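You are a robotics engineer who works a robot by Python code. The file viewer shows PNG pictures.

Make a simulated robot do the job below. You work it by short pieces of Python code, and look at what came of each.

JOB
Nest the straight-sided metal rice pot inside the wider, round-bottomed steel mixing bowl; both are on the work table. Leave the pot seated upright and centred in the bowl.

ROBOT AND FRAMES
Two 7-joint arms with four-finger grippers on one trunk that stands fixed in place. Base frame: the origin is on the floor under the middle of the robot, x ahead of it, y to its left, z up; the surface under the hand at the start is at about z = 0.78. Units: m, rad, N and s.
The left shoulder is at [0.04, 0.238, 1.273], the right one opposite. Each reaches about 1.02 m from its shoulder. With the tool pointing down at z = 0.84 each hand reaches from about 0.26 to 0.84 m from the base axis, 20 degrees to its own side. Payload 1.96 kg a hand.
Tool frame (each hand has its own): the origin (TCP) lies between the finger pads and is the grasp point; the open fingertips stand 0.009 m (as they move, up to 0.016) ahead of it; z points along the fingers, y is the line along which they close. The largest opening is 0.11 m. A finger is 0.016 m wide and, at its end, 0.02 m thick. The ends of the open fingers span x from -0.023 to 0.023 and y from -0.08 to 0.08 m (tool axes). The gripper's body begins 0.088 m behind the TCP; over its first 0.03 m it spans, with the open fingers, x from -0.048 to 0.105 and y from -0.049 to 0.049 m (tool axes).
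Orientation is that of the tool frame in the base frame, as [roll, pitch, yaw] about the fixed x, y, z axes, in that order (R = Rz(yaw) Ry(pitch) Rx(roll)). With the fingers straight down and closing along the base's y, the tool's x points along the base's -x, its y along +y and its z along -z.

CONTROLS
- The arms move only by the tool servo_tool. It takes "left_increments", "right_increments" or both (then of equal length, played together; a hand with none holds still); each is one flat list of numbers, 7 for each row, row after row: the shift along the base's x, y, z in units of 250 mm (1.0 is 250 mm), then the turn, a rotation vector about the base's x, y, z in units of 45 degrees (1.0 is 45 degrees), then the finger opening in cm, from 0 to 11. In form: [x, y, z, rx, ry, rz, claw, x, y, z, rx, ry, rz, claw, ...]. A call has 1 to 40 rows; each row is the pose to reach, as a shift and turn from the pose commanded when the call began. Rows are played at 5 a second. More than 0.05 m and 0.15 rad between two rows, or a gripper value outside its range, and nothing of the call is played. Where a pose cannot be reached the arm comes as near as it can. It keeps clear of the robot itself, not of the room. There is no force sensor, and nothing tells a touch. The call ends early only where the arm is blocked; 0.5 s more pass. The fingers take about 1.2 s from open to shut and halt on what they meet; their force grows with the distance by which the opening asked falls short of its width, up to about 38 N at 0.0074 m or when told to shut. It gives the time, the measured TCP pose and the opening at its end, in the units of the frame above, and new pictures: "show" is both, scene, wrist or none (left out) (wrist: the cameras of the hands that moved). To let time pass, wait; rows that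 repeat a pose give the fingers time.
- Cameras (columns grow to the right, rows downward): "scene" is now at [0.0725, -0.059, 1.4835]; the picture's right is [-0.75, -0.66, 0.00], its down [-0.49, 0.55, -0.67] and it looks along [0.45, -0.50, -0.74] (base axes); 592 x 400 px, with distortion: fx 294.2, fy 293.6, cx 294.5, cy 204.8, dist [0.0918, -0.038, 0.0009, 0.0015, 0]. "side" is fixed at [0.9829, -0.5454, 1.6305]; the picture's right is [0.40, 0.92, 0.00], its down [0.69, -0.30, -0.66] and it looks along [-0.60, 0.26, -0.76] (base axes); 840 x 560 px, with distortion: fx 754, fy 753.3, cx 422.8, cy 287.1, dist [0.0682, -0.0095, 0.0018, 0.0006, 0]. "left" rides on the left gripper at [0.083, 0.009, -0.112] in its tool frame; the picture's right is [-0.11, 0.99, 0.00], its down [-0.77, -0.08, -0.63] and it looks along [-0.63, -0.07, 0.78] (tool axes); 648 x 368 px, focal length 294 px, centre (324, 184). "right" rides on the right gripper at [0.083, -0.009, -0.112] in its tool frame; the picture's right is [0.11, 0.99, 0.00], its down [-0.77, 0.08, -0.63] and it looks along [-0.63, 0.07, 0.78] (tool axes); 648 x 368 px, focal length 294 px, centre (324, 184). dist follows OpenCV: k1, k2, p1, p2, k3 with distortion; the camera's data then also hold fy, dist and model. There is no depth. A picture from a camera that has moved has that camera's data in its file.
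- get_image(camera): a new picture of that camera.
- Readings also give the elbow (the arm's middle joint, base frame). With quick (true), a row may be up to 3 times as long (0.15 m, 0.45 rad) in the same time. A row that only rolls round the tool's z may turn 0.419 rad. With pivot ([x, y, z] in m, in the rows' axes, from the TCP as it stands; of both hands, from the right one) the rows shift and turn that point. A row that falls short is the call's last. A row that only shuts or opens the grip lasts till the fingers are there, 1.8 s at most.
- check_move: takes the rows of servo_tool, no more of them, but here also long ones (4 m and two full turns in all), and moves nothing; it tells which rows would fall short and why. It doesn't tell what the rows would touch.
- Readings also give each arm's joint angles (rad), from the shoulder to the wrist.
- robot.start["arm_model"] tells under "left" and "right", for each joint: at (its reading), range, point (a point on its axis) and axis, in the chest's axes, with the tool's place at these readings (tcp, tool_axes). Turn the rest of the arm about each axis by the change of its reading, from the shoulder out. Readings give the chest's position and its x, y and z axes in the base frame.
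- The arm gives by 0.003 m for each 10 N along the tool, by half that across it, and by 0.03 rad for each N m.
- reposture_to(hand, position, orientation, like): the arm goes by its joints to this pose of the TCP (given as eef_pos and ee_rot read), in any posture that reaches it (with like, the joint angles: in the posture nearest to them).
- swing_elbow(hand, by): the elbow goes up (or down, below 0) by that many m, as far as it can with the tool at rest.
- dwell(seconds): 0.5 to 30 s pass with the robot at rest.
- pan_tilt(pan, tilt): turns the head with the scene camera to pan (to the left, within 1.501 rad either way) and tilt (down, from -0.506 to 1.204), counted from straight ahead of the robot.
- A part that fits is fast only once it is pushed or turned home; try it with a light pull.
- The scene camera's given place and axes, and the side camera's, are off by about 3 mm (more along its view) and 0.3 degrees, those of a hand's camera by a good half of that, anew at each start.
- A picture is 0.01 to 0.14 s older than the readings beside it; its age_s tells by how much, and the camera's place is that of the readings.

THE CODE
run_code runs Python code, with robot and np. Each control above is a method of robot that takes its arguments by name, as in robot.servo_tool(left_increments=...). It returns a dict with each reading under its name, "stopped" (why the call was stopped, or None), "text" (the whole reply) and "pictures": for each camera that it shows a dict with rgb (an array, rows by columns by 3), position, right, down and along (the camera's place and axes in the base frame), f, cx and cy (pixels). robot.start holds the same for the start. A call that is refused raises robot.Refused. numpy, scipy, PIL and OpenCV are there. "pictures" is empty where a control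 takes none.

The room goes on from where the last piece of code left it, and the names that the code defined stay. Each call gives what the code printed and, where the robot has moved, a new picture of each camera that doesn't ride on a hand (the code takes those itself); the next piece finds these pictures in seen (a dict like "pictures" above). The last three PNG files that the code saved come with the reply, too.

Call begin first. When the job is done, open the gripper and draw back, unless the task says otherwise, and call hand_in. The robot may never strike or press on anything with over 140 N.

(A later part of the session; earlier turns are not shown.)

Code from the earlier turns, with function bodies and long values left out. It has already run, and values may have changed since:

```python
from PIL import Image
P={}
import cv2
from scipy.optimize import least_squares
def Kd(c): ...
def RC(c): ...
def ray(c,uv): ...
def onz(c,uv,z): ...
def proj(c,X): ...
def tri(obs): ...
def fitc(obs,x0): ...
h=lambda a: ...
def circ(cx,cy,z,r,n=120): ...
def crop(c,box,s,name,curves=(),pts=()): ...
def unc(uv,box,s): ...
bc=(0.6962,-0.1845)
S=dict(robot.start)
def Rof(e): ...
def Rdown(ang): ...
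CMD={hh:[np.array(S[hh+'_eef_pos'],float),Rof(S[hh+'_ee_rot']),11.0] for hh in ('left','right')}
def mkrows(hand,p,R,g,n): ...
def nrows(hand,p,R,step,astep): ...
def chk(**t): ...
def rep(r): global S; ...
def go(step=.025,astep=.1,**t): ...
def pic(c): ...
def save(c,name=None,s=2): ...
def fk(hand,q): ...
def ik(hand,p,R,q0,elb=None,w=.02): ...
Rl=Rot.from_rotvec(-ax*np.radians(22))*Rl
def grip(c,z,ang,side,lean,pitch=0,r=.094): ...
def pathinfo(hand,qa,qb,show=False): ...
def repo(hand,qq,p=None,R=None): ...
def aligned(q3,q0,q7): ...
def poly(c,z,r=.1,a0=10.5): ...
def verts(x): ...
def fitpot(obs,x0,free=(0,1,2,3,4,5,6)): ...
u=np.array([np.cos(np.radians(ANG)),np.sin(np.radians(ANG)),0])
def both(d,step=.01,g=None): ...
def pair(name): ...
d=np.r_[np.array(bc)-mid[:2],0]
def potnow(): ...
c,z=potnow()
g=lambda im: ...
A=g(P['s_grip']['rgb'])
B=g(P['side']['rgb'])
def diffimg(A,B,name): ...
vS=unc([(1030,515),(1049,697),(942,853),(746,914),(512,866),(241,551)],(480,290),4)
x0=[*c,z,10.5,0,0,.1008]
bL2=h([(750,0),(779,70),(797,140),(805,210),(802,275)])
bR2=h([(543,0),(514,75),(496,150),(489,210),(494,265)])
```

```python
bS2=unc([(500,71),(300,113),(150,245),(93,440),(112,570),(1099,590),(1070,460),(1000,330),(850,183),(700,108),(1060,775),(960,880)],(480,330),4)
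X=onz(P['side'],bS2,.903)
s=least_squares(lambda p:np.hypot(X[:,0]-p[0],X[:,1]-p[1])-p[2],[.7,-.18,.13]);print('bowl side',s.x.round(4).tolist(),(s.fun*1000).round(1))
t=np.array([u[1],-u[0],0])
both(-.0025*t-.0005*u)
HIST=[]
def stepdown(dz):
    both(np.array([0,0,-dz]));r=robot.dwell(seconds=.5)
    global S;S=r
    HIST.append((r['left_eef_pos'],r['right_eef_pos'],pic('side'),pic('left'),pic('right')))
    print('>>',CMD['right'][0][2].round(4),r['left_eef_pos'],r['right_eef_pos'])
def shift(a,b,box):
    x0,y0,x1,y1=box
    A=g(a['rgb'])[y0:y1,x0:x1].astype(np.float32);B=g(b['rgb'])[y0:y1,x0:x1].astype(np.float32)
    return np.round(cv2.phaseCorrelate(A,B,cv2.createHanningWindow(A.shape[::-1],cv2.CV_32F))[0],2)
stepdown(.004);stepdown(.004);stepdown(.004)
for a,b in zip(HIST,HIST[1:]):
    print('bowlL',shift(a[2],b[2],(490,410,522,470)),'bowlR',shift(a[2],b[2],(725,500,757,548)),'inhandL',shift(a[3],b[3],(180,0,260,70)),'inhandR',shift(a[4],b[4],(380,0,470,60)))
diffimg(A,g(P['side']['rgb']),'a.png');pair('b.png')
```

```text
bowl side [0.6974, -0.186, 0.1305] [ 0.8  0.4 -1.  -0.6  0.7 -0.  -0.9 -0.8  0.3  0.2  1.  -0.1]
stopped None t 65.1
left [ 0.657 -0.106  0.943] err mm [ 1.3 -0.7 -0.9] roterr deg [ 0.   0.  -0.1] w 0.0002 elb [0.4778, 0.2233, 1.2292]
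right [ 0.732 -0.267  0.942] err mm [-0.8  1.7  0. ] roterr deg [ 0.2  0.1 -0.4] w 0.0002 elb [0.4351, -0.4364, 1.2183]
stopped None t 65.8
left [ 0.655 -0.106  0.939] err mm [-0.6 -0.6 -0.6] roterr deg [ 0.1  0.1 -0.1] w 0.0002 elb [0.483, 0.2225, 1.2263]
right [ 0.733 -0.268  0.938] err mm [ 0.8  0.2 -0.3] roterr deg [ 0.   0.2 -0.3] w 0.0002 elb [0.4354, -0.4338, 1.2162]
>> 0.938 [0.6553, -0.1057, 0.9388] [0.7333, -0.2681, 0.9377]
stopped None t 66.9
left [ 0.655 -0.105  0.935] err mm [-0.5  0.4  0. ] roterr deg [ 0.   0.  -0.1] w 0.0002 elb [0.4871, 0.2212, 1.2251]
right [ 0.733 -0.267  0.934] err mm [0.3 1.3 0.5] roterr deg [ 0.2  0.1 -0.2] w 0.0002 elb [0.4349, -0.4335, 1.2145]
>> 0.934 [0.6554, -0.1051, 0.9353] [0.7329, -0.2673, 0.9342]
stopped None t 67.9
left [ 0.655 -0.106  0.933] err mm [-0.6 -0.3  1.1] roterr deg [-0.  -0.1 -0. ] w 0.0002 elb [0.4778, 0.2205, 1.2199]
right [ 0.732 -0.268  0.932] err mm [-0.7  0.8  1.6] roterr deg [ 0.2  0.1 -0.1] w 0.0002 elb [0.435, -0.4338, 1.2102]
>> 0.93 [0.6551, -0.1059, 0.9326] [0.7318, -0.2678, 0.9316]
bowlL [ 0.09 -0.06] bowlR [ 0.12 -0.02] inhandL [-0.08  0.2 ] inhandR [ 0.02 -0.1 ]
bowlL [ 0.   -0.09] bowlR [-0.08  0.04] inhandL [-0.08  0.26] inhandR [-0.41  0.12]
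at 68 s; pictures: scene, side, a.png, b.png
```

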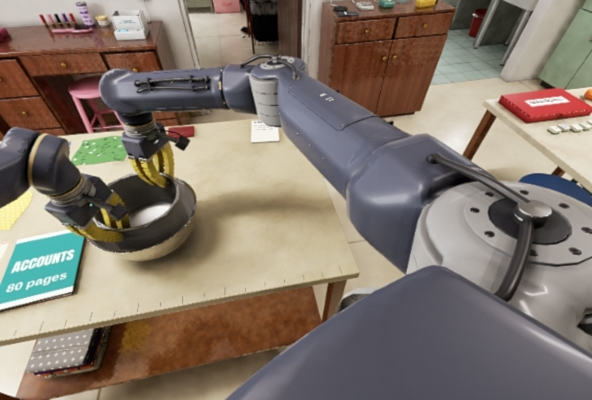

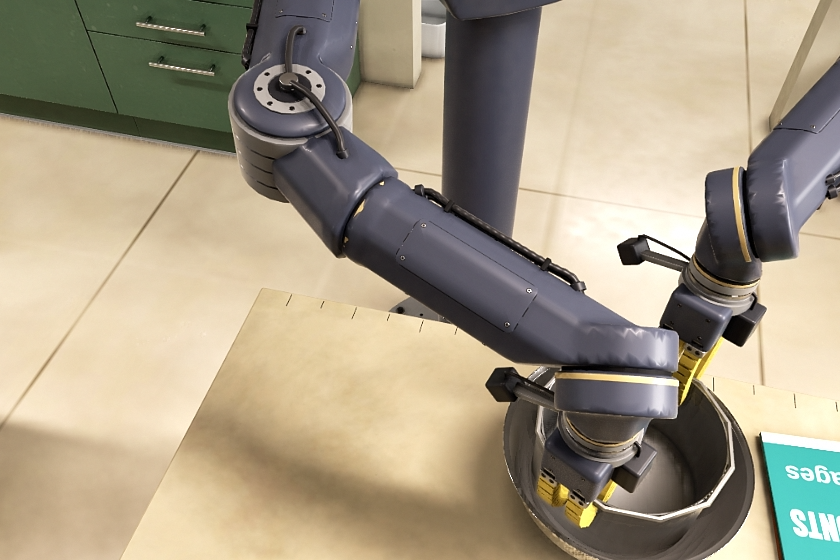

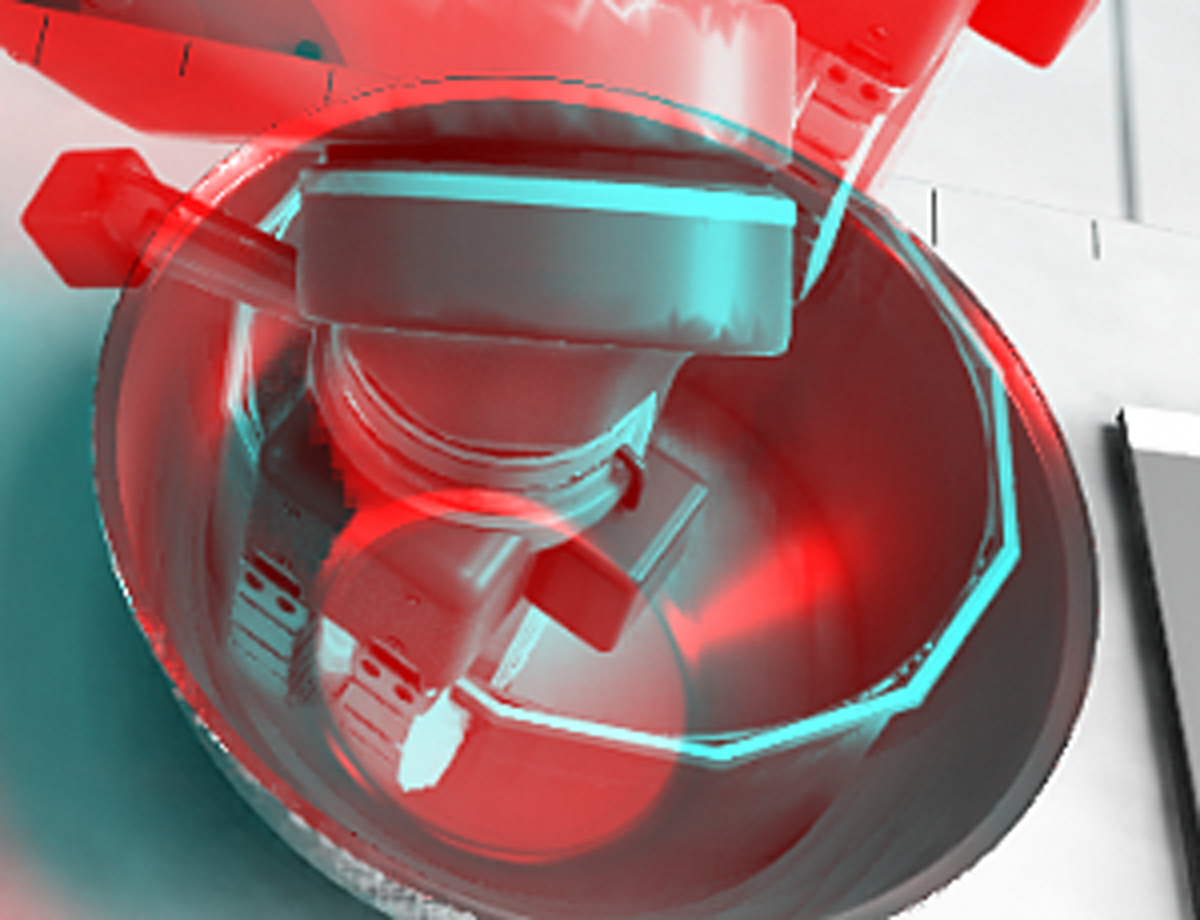

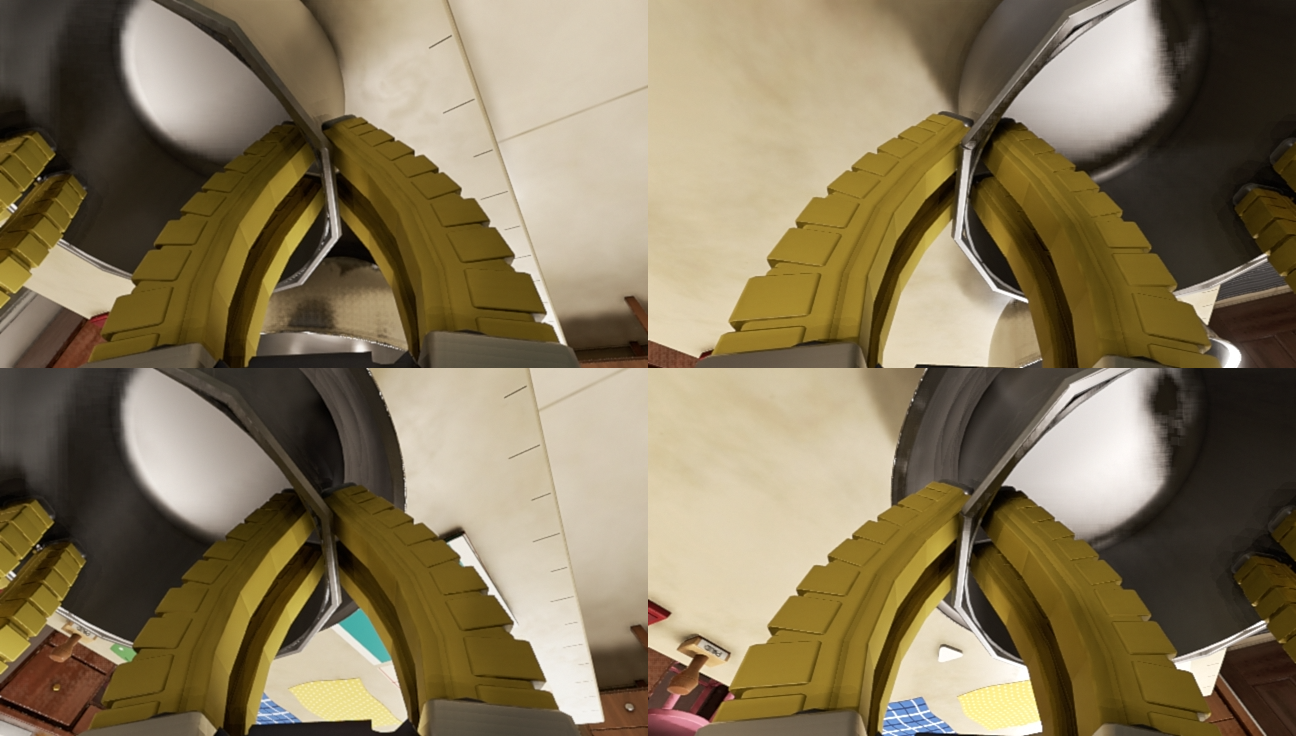

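```python
stepdown(.002)
a,b=HIST[-2:]
print('bowlL',shift(a[2],b[2],(490,410,522,470)),'bowlR',shift(a[2],b[2],(725,500,757,548)),'pot',shift(a[2],b[2],(640,495,725,530)),'inhandL',shift(a[3],b[3],(180,0,260,70)),'inhandR',shift(a[4],b[4],(380,0,470,60)))
a,b=HIST[0:2];print('free step pot',shift(a[2],b[2],(640,495,725,530)))
a,b=HIST[1:3];print('prev step pot',shift(a[2],b[2],(640,495,725,530)))
```

```text
stopped None t 69.0
left [ 0.656 -0.106  0.929] err mm [ 0.1 -0.6 -0.6] roterr deg [ 0.1 -0.  -0. ] w 0.0002 elb [0.4822, 0.2193, 1.2207]
right [ 0.734 -0.268  0.928] err mm [1.  0.5 0.3] roterr deg [ 0.   0.1 -0.2] w 0.0002 elb [0.4356, -0.4307, 1.2112]
>> 0.928 [0.6559, -0.1061, 0.9289] [0.7335, -0.2682, 0.9283]
bowlL [ 0.01 -0.01] bowlR [-0.09  0.06] pot [-1.22  1.76] inhandL [ 0.22 -0.05] inhandR [-0.02 -0.  ]
free step pot [-0.26  1.87]
prev step pot [-1.07  1.37]
at 70 s; pictures: scene, side
```

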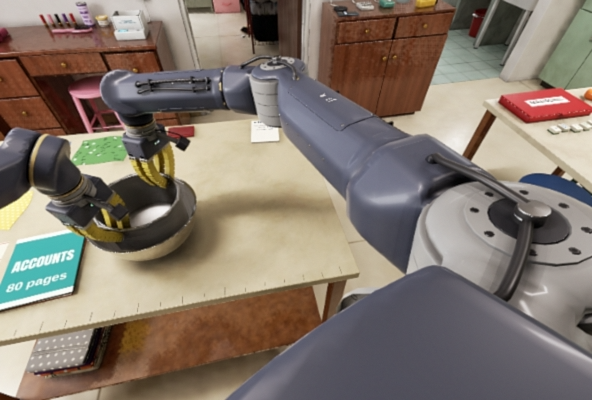

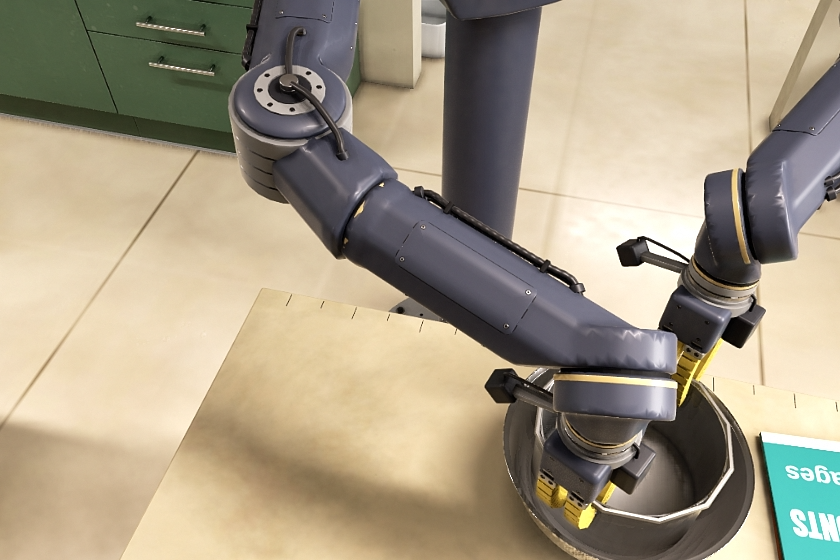

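```python
for i in range(4):
    stepdown(.003)
    a,b=HIST[-2:]
    sb=[shift(HIST[0][2],b[2],(490,410,522,470)),shift(HIST[0][2],b[2],(725,500,757,548))];sp=shift(a[2],b[2],(640,495,725,530))
    print('bowl',sb,'pot',sp,'inhandL',shift(HIST[0][3],b[3],(180,0,260,70)),'inhandR',shift(HIST[0][4],b[4],(380,0,470,60)))
    lag=np.mean([S[hh+'_eef_pos'][2]-CMD[hh][0][2] for hh in CMD]);print('lag',lag)
    if lag>.002 or np.abs(sb).max()>1: break
diffimg(A,g(P['side']['rgb']),'a.png');pair('b.png')
```

```text
stopped None t 70.2
left [ 0.656 -0.107  0.927] err mm [ 0.2 -1.8  0.7] roterr deg [ 0.1 -0.  -0. ] w 0.0002 elb [0.4819, 0.2191, 1.221]
right [ 0.731 -0.268  0.926] err mm [-1.4  0.4  0.8] roterr deg [ 0.1  0.2 -0.2] w 0.0002 elb [0.4341, -0.4347, 1.2074]
>> 0.925 [0.6561, -0.1074, 0.9272] [0.7312, -0.2683, 0.9253]
bowl [array([-0.05, -0.02]), array([-0.02, -0.01])] pot [-0.93  1.89] inhandL [-0.55 -0.26] inhandR [-0.49 -0.22]
lag 0.000500000000000167
stopped None t 71.2
left [ 0.656 -0.107  0.925] err mm [ 0.3 -1.6  1.3] roterr deg [ 0.1 -0.  -0. ] w 0.0002 elb [0.4802, 0.2203, 1.2169]
right [ 0.733 -0.268  0.923] err mm [0.7 0.5 0.9] roterr deg [ 0.1  0.2 -0.2] w 0.0002 elb [0.4335, -0.4299, 1.2028]
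>> 0.922 [0.6561, -0.1072, 0.9248] [0.7332, -0.2681, 0.9229]
bowl [array([-0.  , -0.12]), array([-0.02, -0.04])] pot [0.32 1.7 ] inhandL [-0.47 -0.04] inhandR [-0.37 -0.08]
lag 0.0011000000000001564
stopped None t 72.3
left [ 0.656 -0.106  0.922] err mm [-0.1 -0.7  1.1] roterr deg [ 0.1 -0.  -0. ] w 0.0002 elb [0.4818, 0.2191, 1.2163]
right [ 0.733 -0.267  0.919] err mm [0.5 1.3 0. ] roterr deg [ 0.   0.1 -0.3] w 0.0002 elb [0.4347, -0.4303, 1.204]
>> 0.919 [0.6557, -0.1064, 0.9216] [0.733, -0.2676, 0.9189]
bowl [array([-0.07, -0.16]), array([-0.03, -0.01])] pot [-1.04  0.17] inhandL [-0.64 -0.22] inhandR [-0.46 -0.18]
lag 0.000500000000000167
stopped None t 73.4
left [ 0.656 -0.107  0.919] err mm [ 0.5 -1.5  1.8] roterr deg [-0.   0.1 -0.1] w 0.0004 elb [0.4798, 0.2195, 1.2121]
right [ 0.734 -0.267  0.918] err mm [1.1 1.4 1.6] roterr deg [ 0.   0.1 -0.1] w 0.0009 elb [0.4359, -0.429, 1.2056]
>> 0.916 [0.6563, -0.107, 0.9193] [0.7337, -0.2672, 0.9176]
bowl [array([ 0.21, -0.01]), array([-0.03,  0.5 ])] pot [0.44 0.27] inhandL [-1.34  0.5 ] inhandR [0.19 0.39]
lag 0.0017000000000001458
at 74 s; pictures: scene, side, a.png, b.png
```

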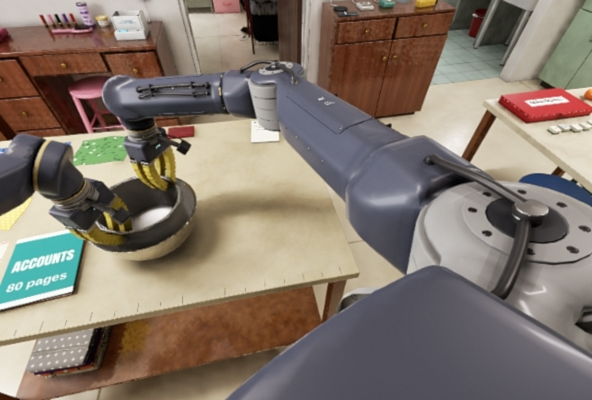

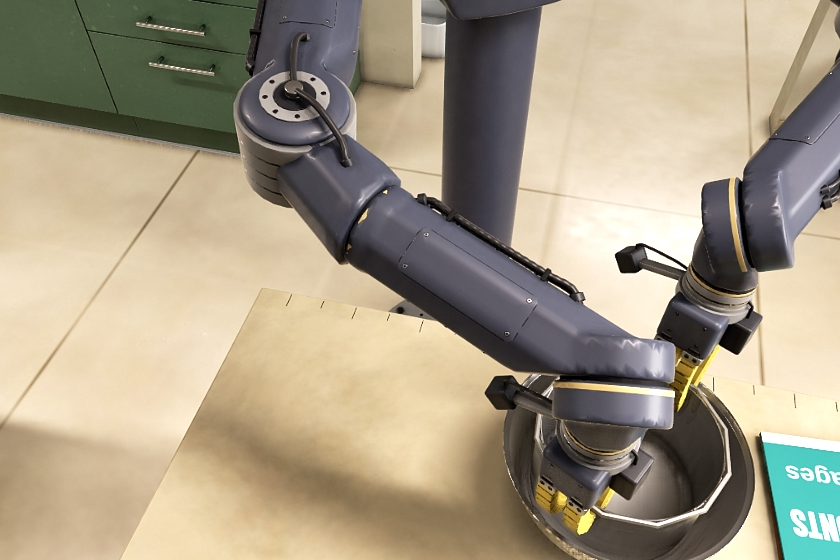

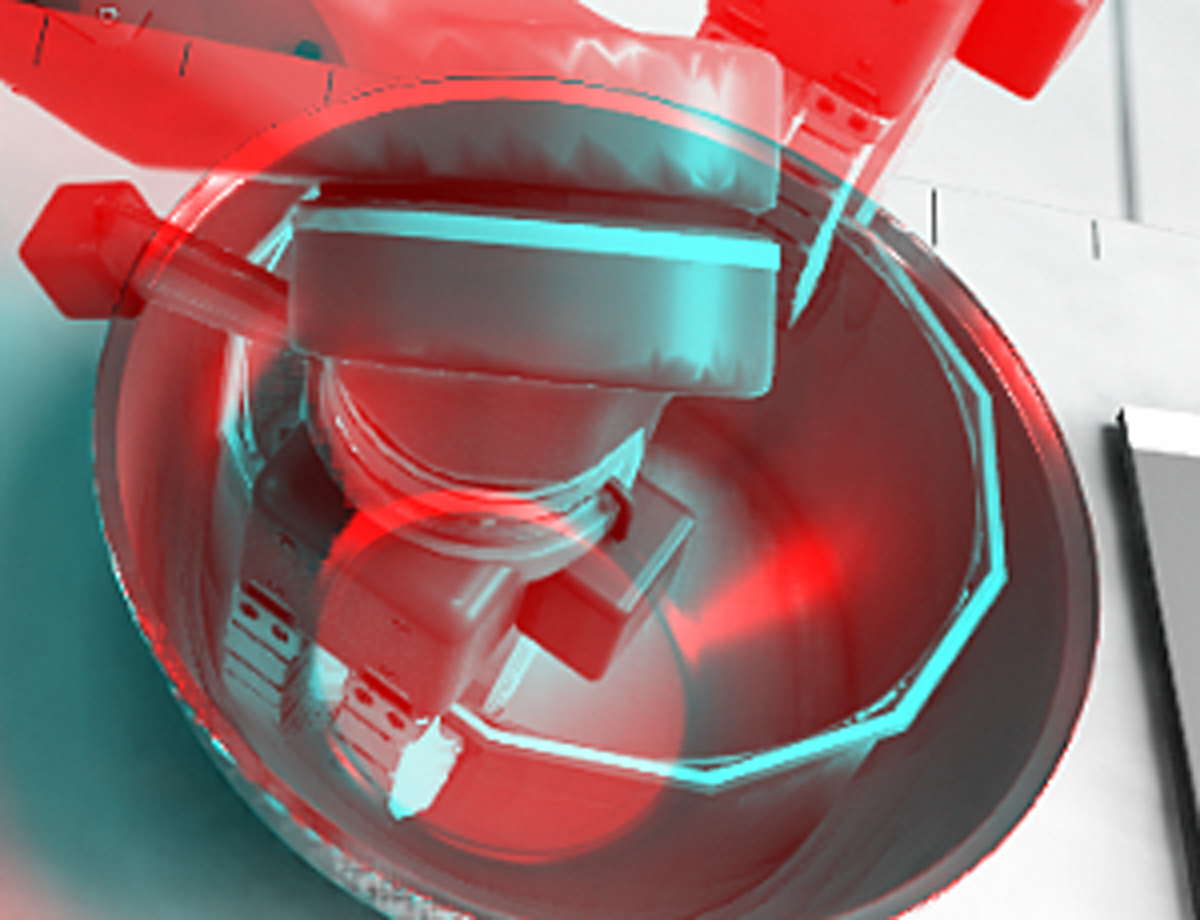

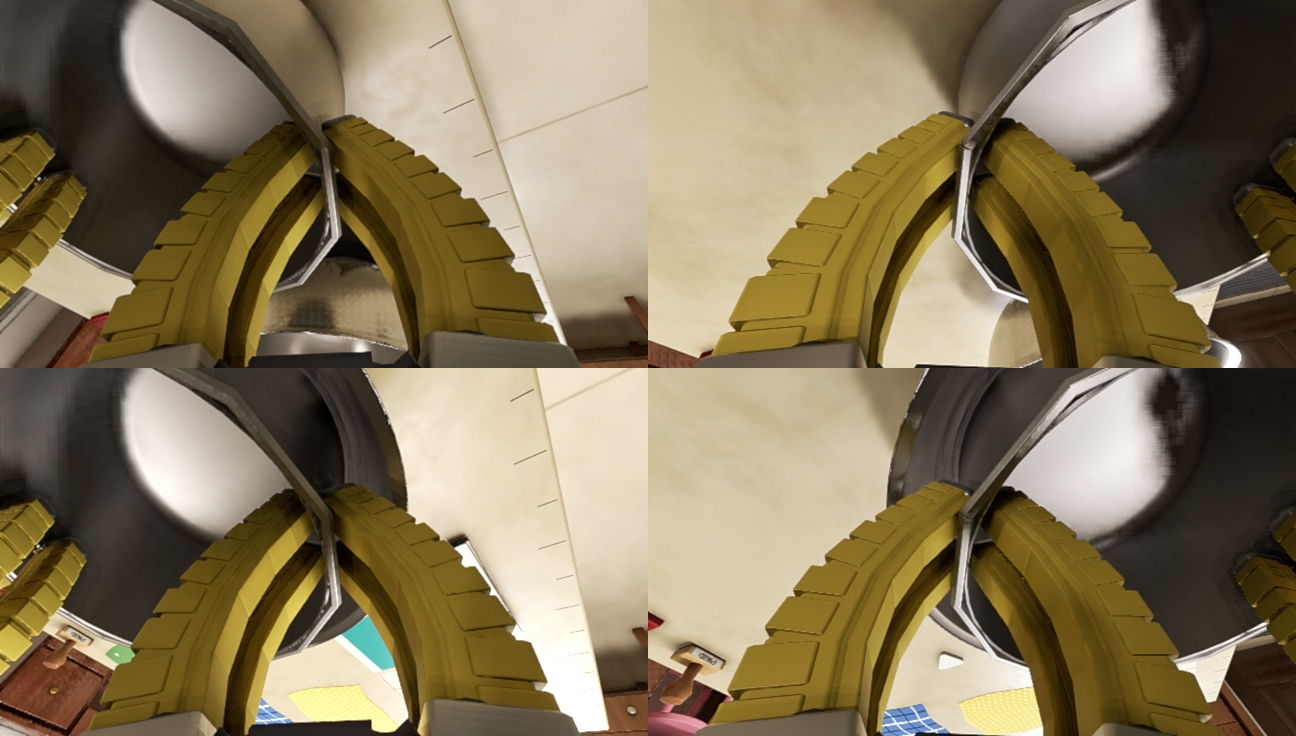

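```python
stepdown(.001)
a=HIST[-1][2]
both(np.zeros(3),g=1.6)
rep(robot.dwell(seconds=1))
b=pic('side')
print('bowl',shift(a,b,(490,410,522,470)),shift(a,b,(725,500,757,548)),'pot',shift(a,b,(640,495,725,530)))
crop(b,(480,330,780,560),4,'a.png');pair('b.png')
```

```text
stopped None t 74.4
left [ 0.656 -0.107  0.919] err mm [ 0.5 -1.4  2.3] roterr deg [-0.   0.1 -0.1] w 0.001 elb [0.4791, 0.217, 1.2097]
right [ 0.734 -0.267  0.917] err mm [1.  1.4 2.3] roterr deg [ 0.1  0.  -0.3] w 0.0013 elb [0.4339, -0.4315, 1.202]
>> 0.915 [0.6564, -0.107, 0.9188] [0.7335, -0.2672, 0.9173]
stopped None t 75.7
left [ 0.656 -0.105  0.918] err mm [-0.1  0.5  1.2] roterr deg [-0.   0.1 -0.1] w 0.017 elb [0.48, 0.218, 1.2124]
right [ 0.732 -0.269  0.914] err mm [-0.4 -0.8 -0.7] roterr deg [ 0.   0.1 -0.3] w 0.0174 elb [0.4329, -0.431, 1.2044]
stopped None t 76.7
left [ 0.656 -0.105  0.918] err mm [-0.2  0.3  1.1] roterr deg [-0.   0.1 -0.1] w 0.017 elb [0.48, 0.218, 1.2124]
right [ 0.732 -0.269  0.914] err mm [-0.5 -0.6 -0.7] roterr deg [ 0.1  0.  -0.3] w 0.0174 elb [0.4313, -0.4291, 1.2]
bowl [ 0.38 -1.8 ] [ 0.08 -0.22] pot [ 0.22 -0.58]
at 77 s; pictures: scene, side, a.png, b.png
```

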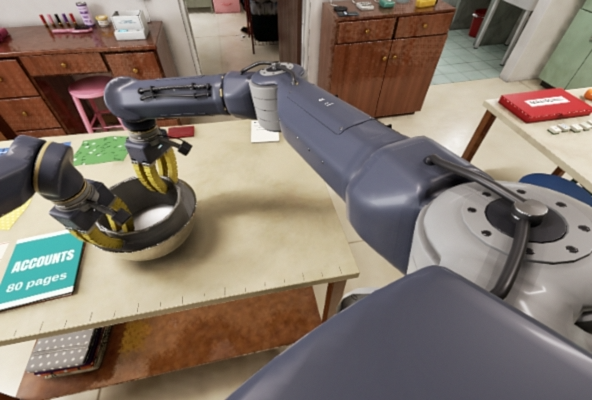

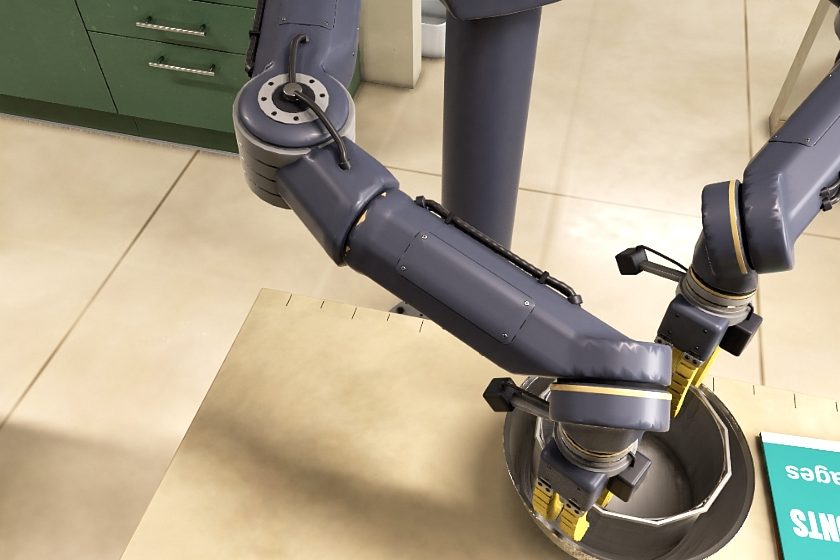

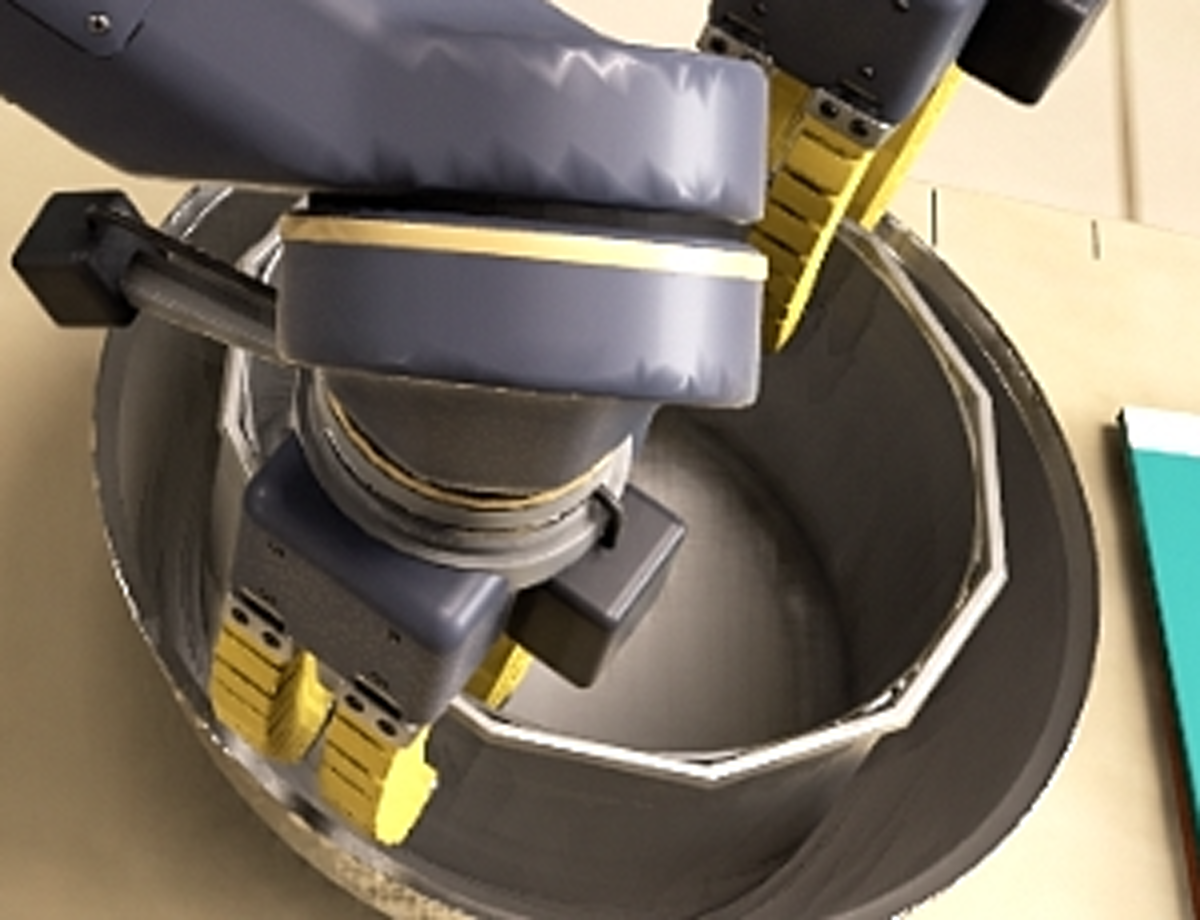

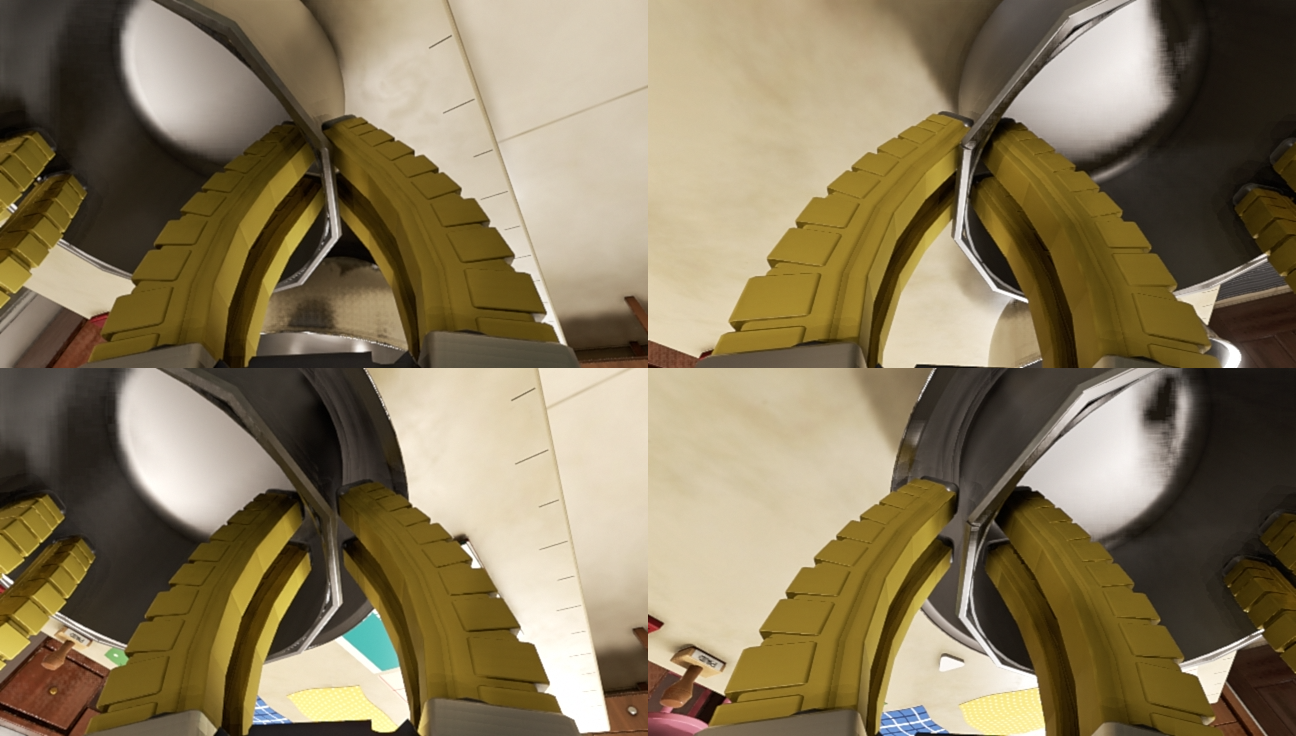

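```python
both(np.array([0,0,.007]),.004)
both(np.zeros(3),g=3.0)
both(np.array([0,0,.03]),.008)
both(np.array([0,0,.10]),.02)
crop(pic('side'),(480,330,780,560),4,'a.png');save('left');save('right')
```

```text
stopped None t 77.6
left [ 0.656 -0.104  0.924] err mm [0.6 1.1 0.2] roterr deg [-0.   0.1 -0.1] w 0.017 elb [0.4774, 0.2224, 1.2163]
right [ 0.732 -0.268  0.921] err mm [-0.2  0.3 -0.8] roterr deg [ 0.1  0.  -0.3] w 0.0174 elb [0.4322, -0.4338, 1.2031]
stopped None t 78.3
left [ 0.656 -0.104  0.924] err mm [0.6 1.2 0.3] roterr deg [-0.   0.1 -0.1] w 0.0314 elb [0.4815, 0.2218, 1.218]
right [ 0.732 -0.268  0.921] err mm [-0.2  0.4 -0.9] roterr deg [ 0.1  0.  -0.3] w 0.0313 elb [0.4317, -0.4289, 1.2032]
stopped None t 79.6
left [ 0.657 -0.106  0.953] err mm [ 1.2 -0.6 -0.2] roterr deg [-0.   0.1 -0.1] w 0.0314 elb [0.4831, 0.224, 1.2367]
right [ 0.732 -0.27   0.951] err mm [-0.4 -1.  -0.6] roterr deg [ 0.1  0.  -0.3] w 0.0313 elb [0.4311, -0.4383, 1.2215]
stopped None t 81.3
left [ 0.655 -0.104  1.054] err mm [-0.9  1.2  0.3] roterr deg [-0.   0.1 -0.1] w 0.0314 elb [0.4821, 0.2284, 1.3005]
right [ 0.732 -0.27   1.052] err mm [-0.2 -0.9 -0.5] roterr deg [ 0.1  0.  -0.3] w 0.0313 elb [0.4327, -0.4451, 1.2801]
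at 81 s; pictures: scene, side, a.png, left.png, right.png
```

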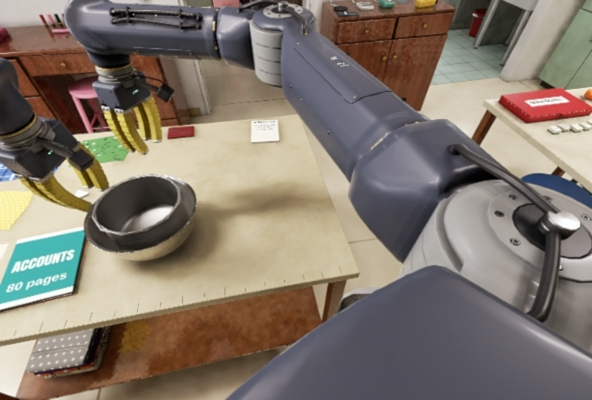

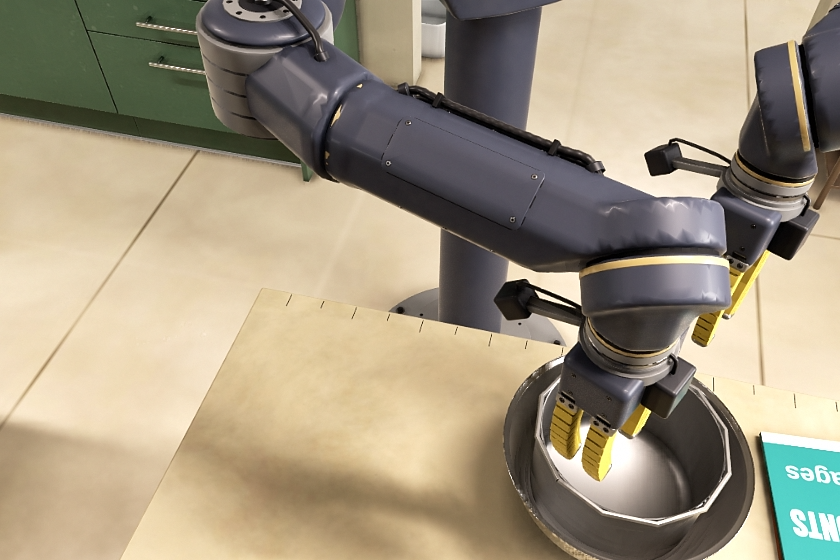

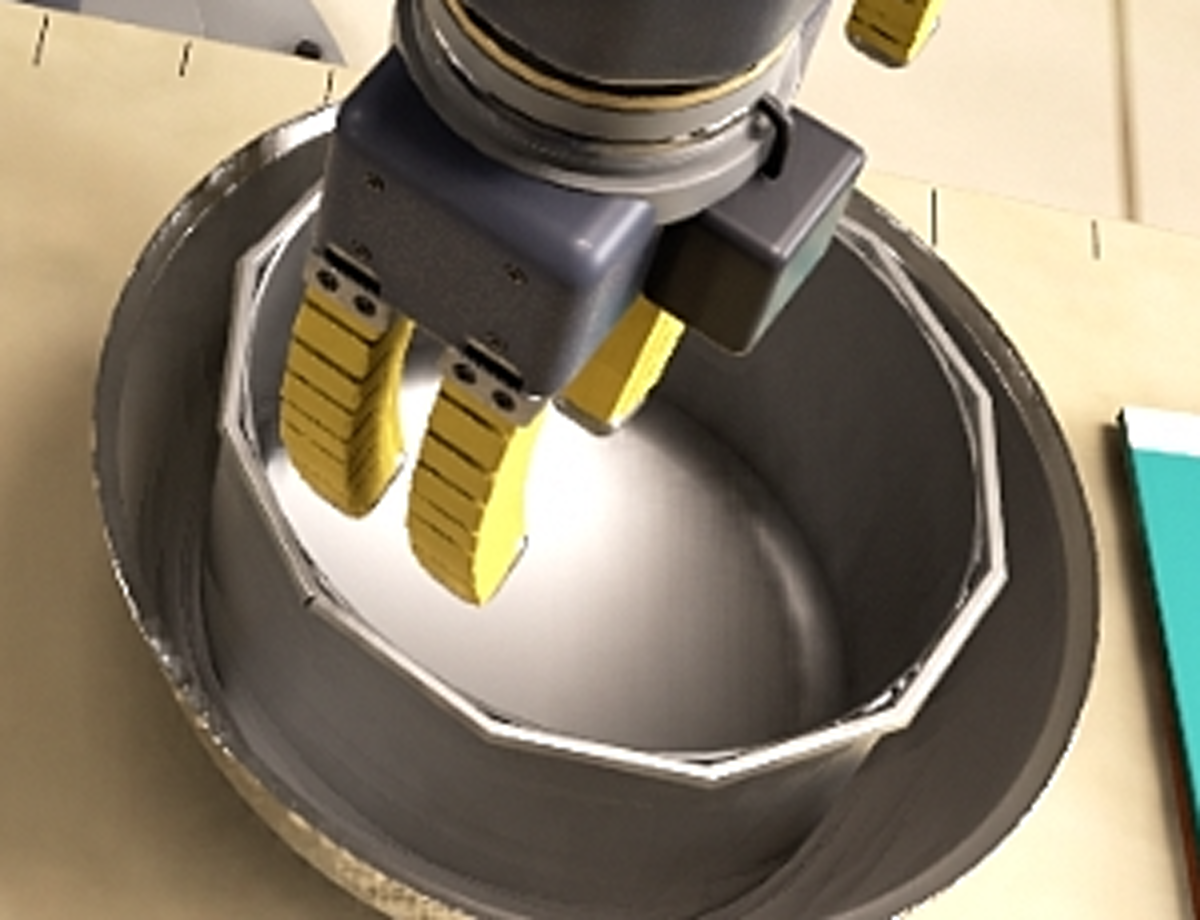

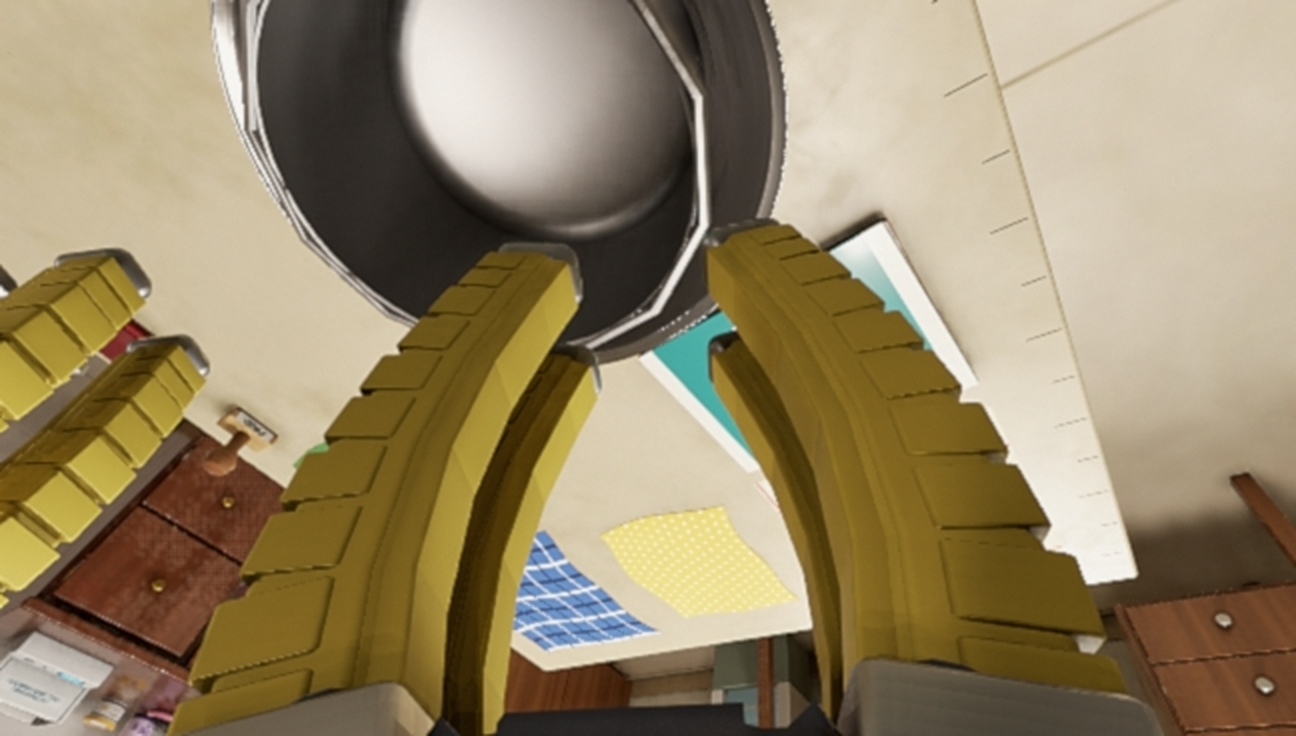

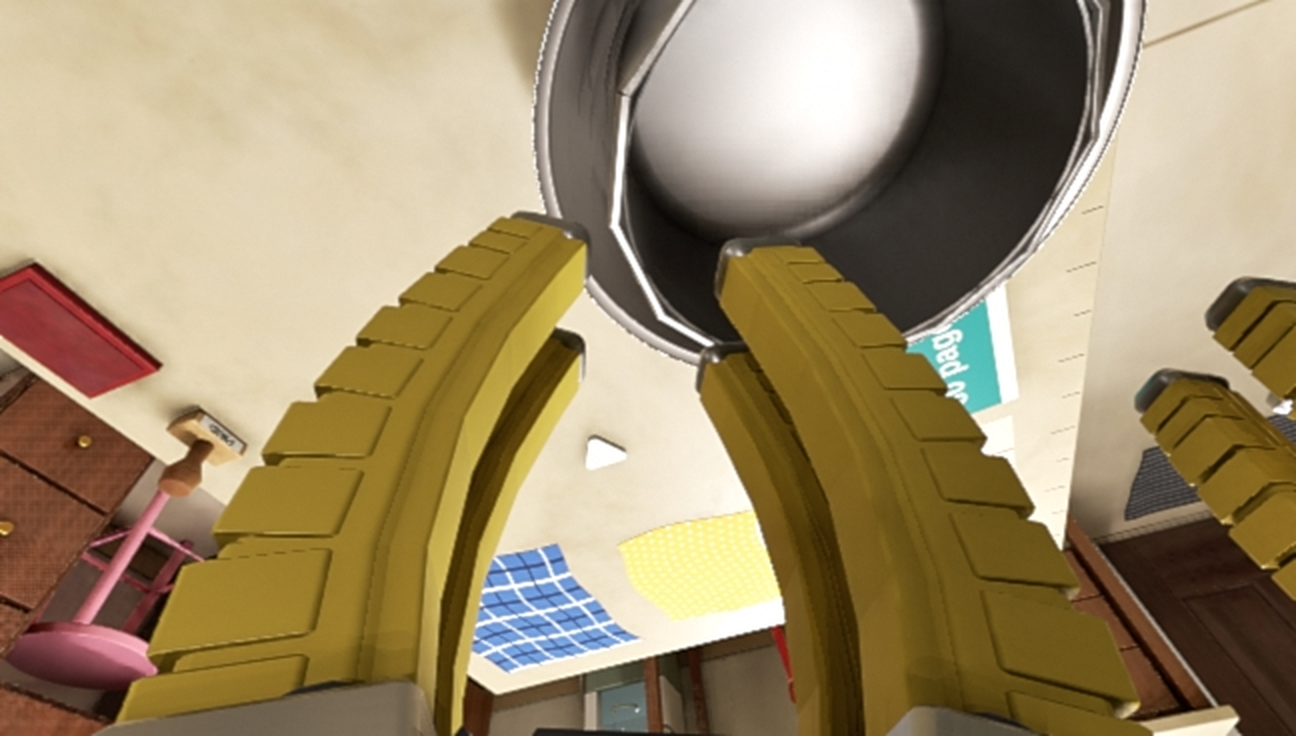

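```python
go(left=([.43,-.01,1.06],None,None),right=([.52,-.54,1.10],None,None))
go(left=([.42,0,.90],Rl,11.0),right=(None,None,11.0))
rep(robot.dwell(seconds=1));a=pic('side')
rep(robot.dwell(seconds=5));b=pic('side')
print('drift pot',shift(a,b,(540,370,735,530)),'max diff',cv2.GaussianBlur(np.abs(a['rgb'].astype(float)-b['rgb']).mean(2),(0,0),2)[330:,480:780].max())
crop(b,(480,330,780,560),4,'a.png')
crop(pic('left'),(220,190,440,350),6,'b.png')
```

```text
stopped None t 84.5
left [ 0.43  -0.007  1.06 ] err mm [ 0.3  2.6 -0.1] roterr deg [-0.1 -0.2 -0. ] w 0.0314 elb [0.4641, 0.3615, 1.3102]
right [ 0.52  -0.539  1.097] err mm [-0.3  0.7 -2.7] roterr deg [ 0.   0.  -0.3] w 0.0313 elb [0.196, -0.6512, 1.2926]
stopped None t 87.1
left [0.419 0.001 0.901] err mm [-0.6  1.2  0.7] roterr deg [-0.2 -0.1 -0.2] w 0.1098 elb [0.475, 0.3235, 1.2617]
right [ 0.519 -0.539  1.098] err mm [-0.6  0.7 -2.3] roterr deg [-0.   0.1 -0.3] w 0.1096 elb [0.1951, -0.6518, 1.2922]
stopped None t 88.1
left [0.419 0.001 0.901] err mm [-0.6  1.1  0.9] roterr deg [-0.2 -0.3 -0. ] w 0.1099 elb [0.475, 0.3235, 1.2617]
right [ 0.519 -0.539  1.098] err mm [-0.6  0.6 -2.3] roterr deg [-0.   0.1 -0.3] w 0.1101 elb [0.1951, -0.6518, 1.2922]
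stopped None t 93.1
left [0.419 0.001 0.901] err mm [-0.6  1.1  0.9] roterr deg [-0.2 -0.3 -0. ] w 0.1095 elb [0.475, 0.3235, 1.2617]
right [ 0.519 -0.539  1.098] err mm [-0.6  0.6 -2.3] roterr deg [-0.   0.1 -0.3] w 0.1096 elb [0.1951, -0.6518, 1.2922]
drift pot [0. 0.] max diff 1.3253250039758449
at 93 s; pictures: scene, side, a.png, b.png
```

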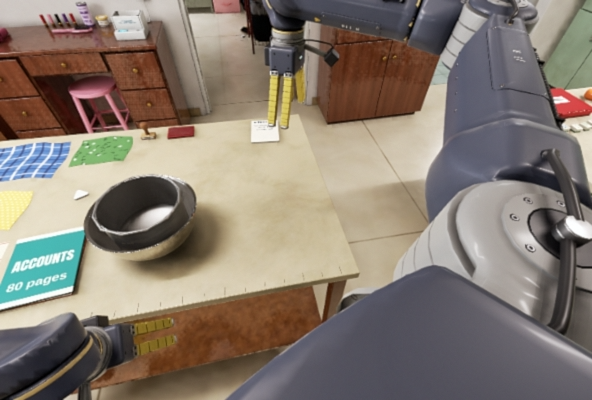

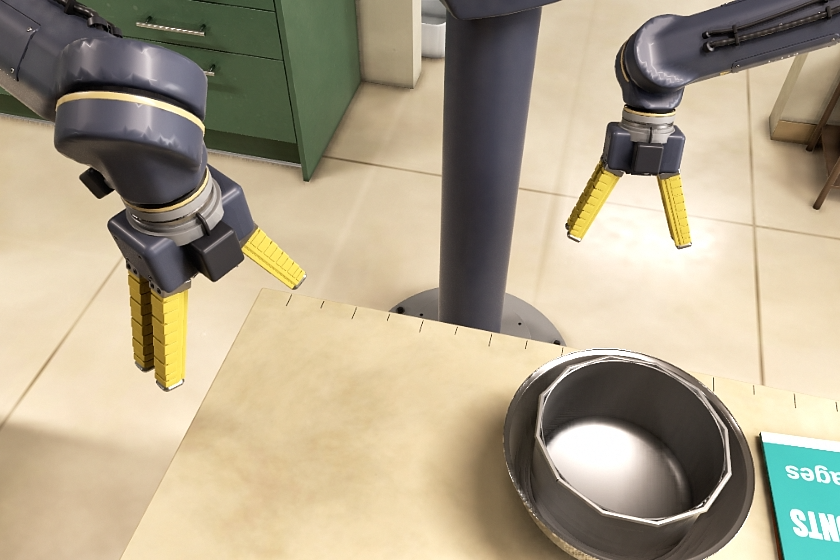

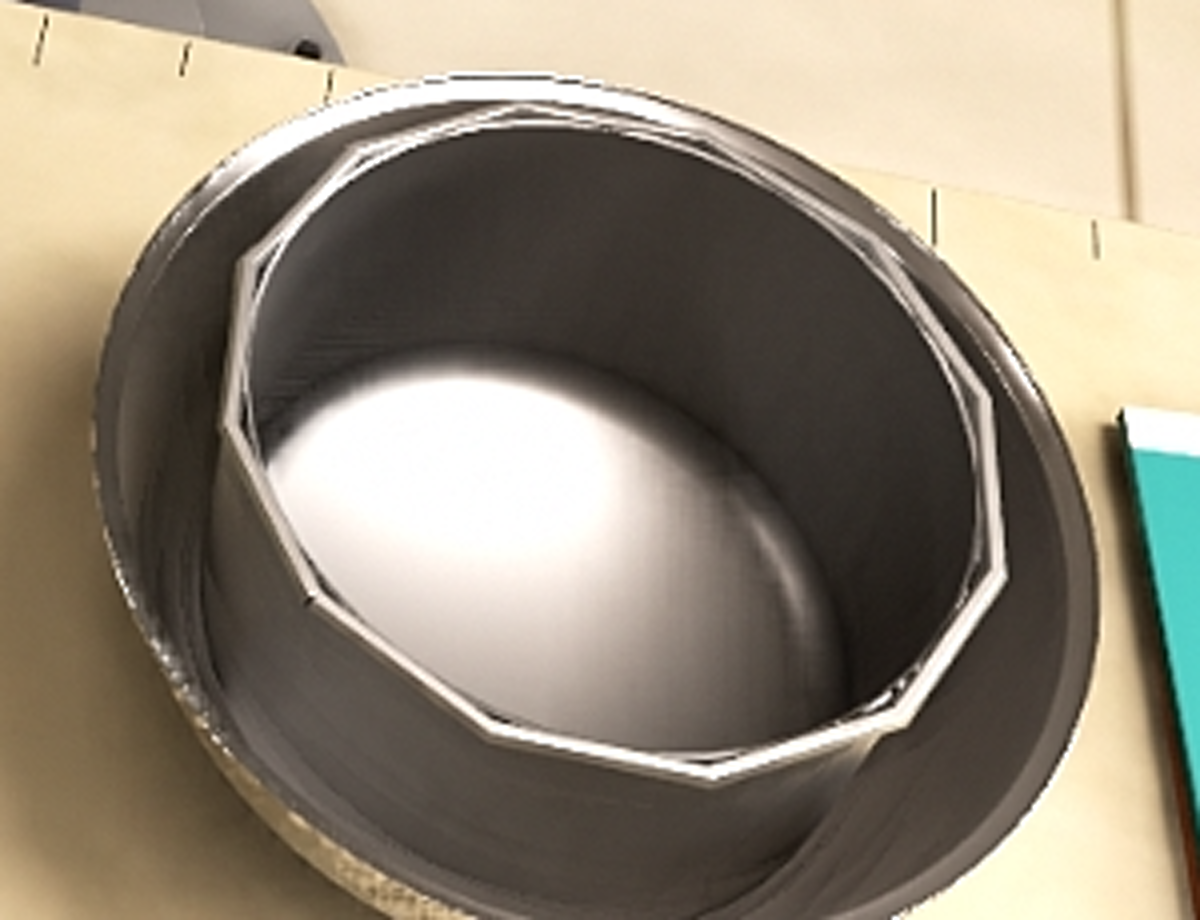

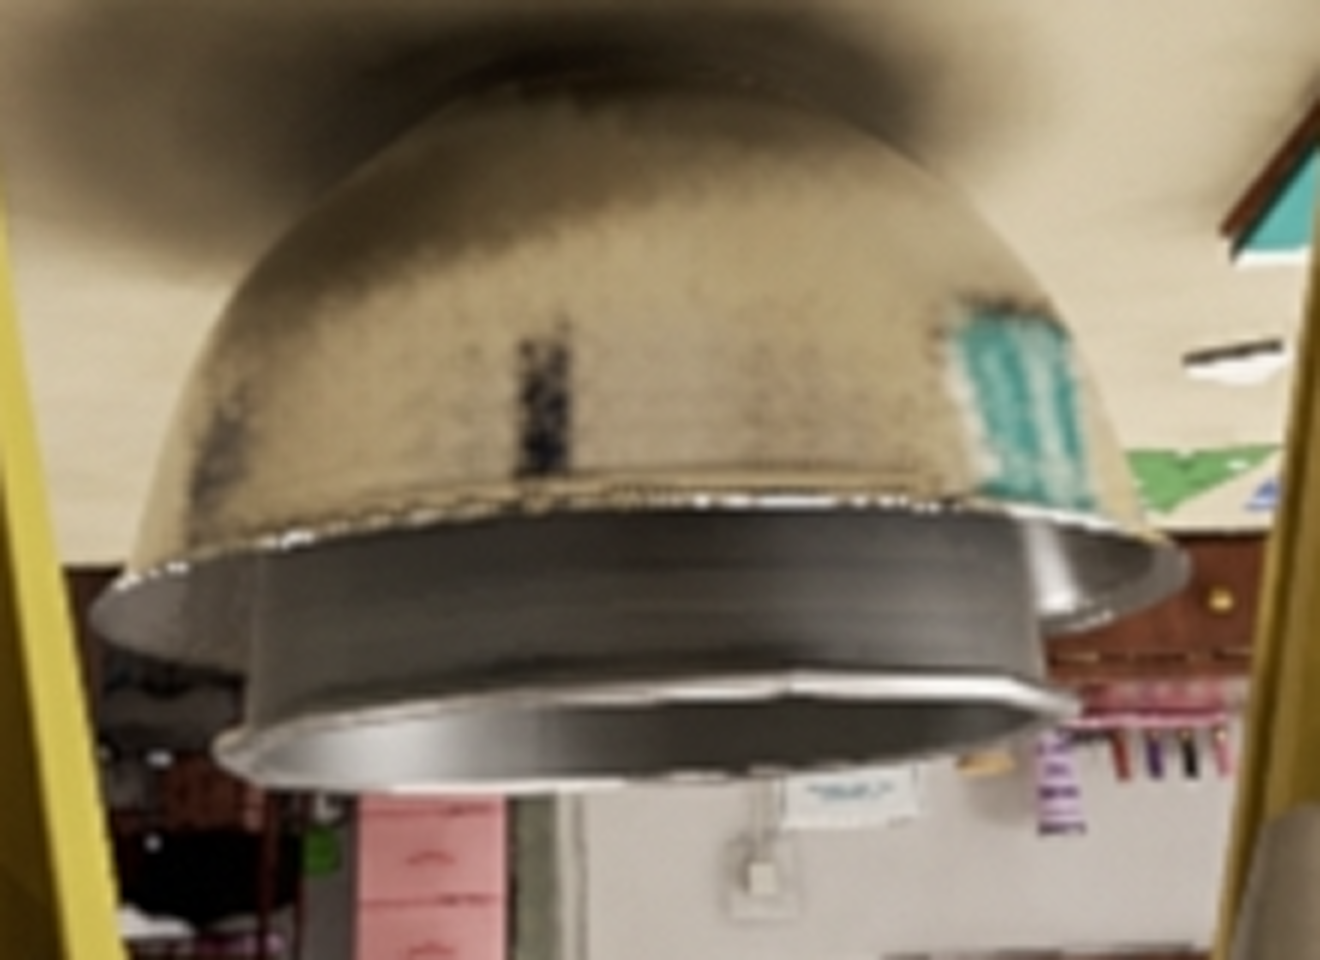

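```python
vS=unc([(521,102),(709,131),(877,234),(990,395),(1008,575),(907,727),(714,786),(490,738),(305,602),(220,429),(238,261),(350,146)],(480,330),4)
xf=fitpot([(P['side'],vS)],[.697,-.186,.934,10,0,0,.1008],(0,1,2,3,4,5))
X=onz(P['side'],unc([(500,72),(300,114),(150,245),(92,440),(112,570),(1099,590),(1070,460),(1000,330),(850,184),(700,109),(1060,775),(960,880)],(480,330),4),.903)
s=least_squares(lambda p:np.hypot(X[:,0]-p[0],X[:,1]-p[1])-p[2],[.7,-.18,.13])
print('bowl',s.x.round(4).tolist(),'offset mm',np.round((xf[:2]-s.x[:2])*1000,1),'tilt deg',np.hypot(xf[4],xf[5]).round(2))
crop(P['left'],(220,190,440,350),6,'b.png',[poly(xf[:2],xf[2],.1008),circ(*s.x[:2],.903,.13)])
```

```text
fit [0.6979, -0.1857, 0.9332, 9.9299, -0.7091, -0.6808, 0.1008] rms px 0.47
bowl [0.6976, -0.1861, 0.1305] offset mm [0.3 0.4] tilt deg 0.98
at 93 s; pictures: b.png
```

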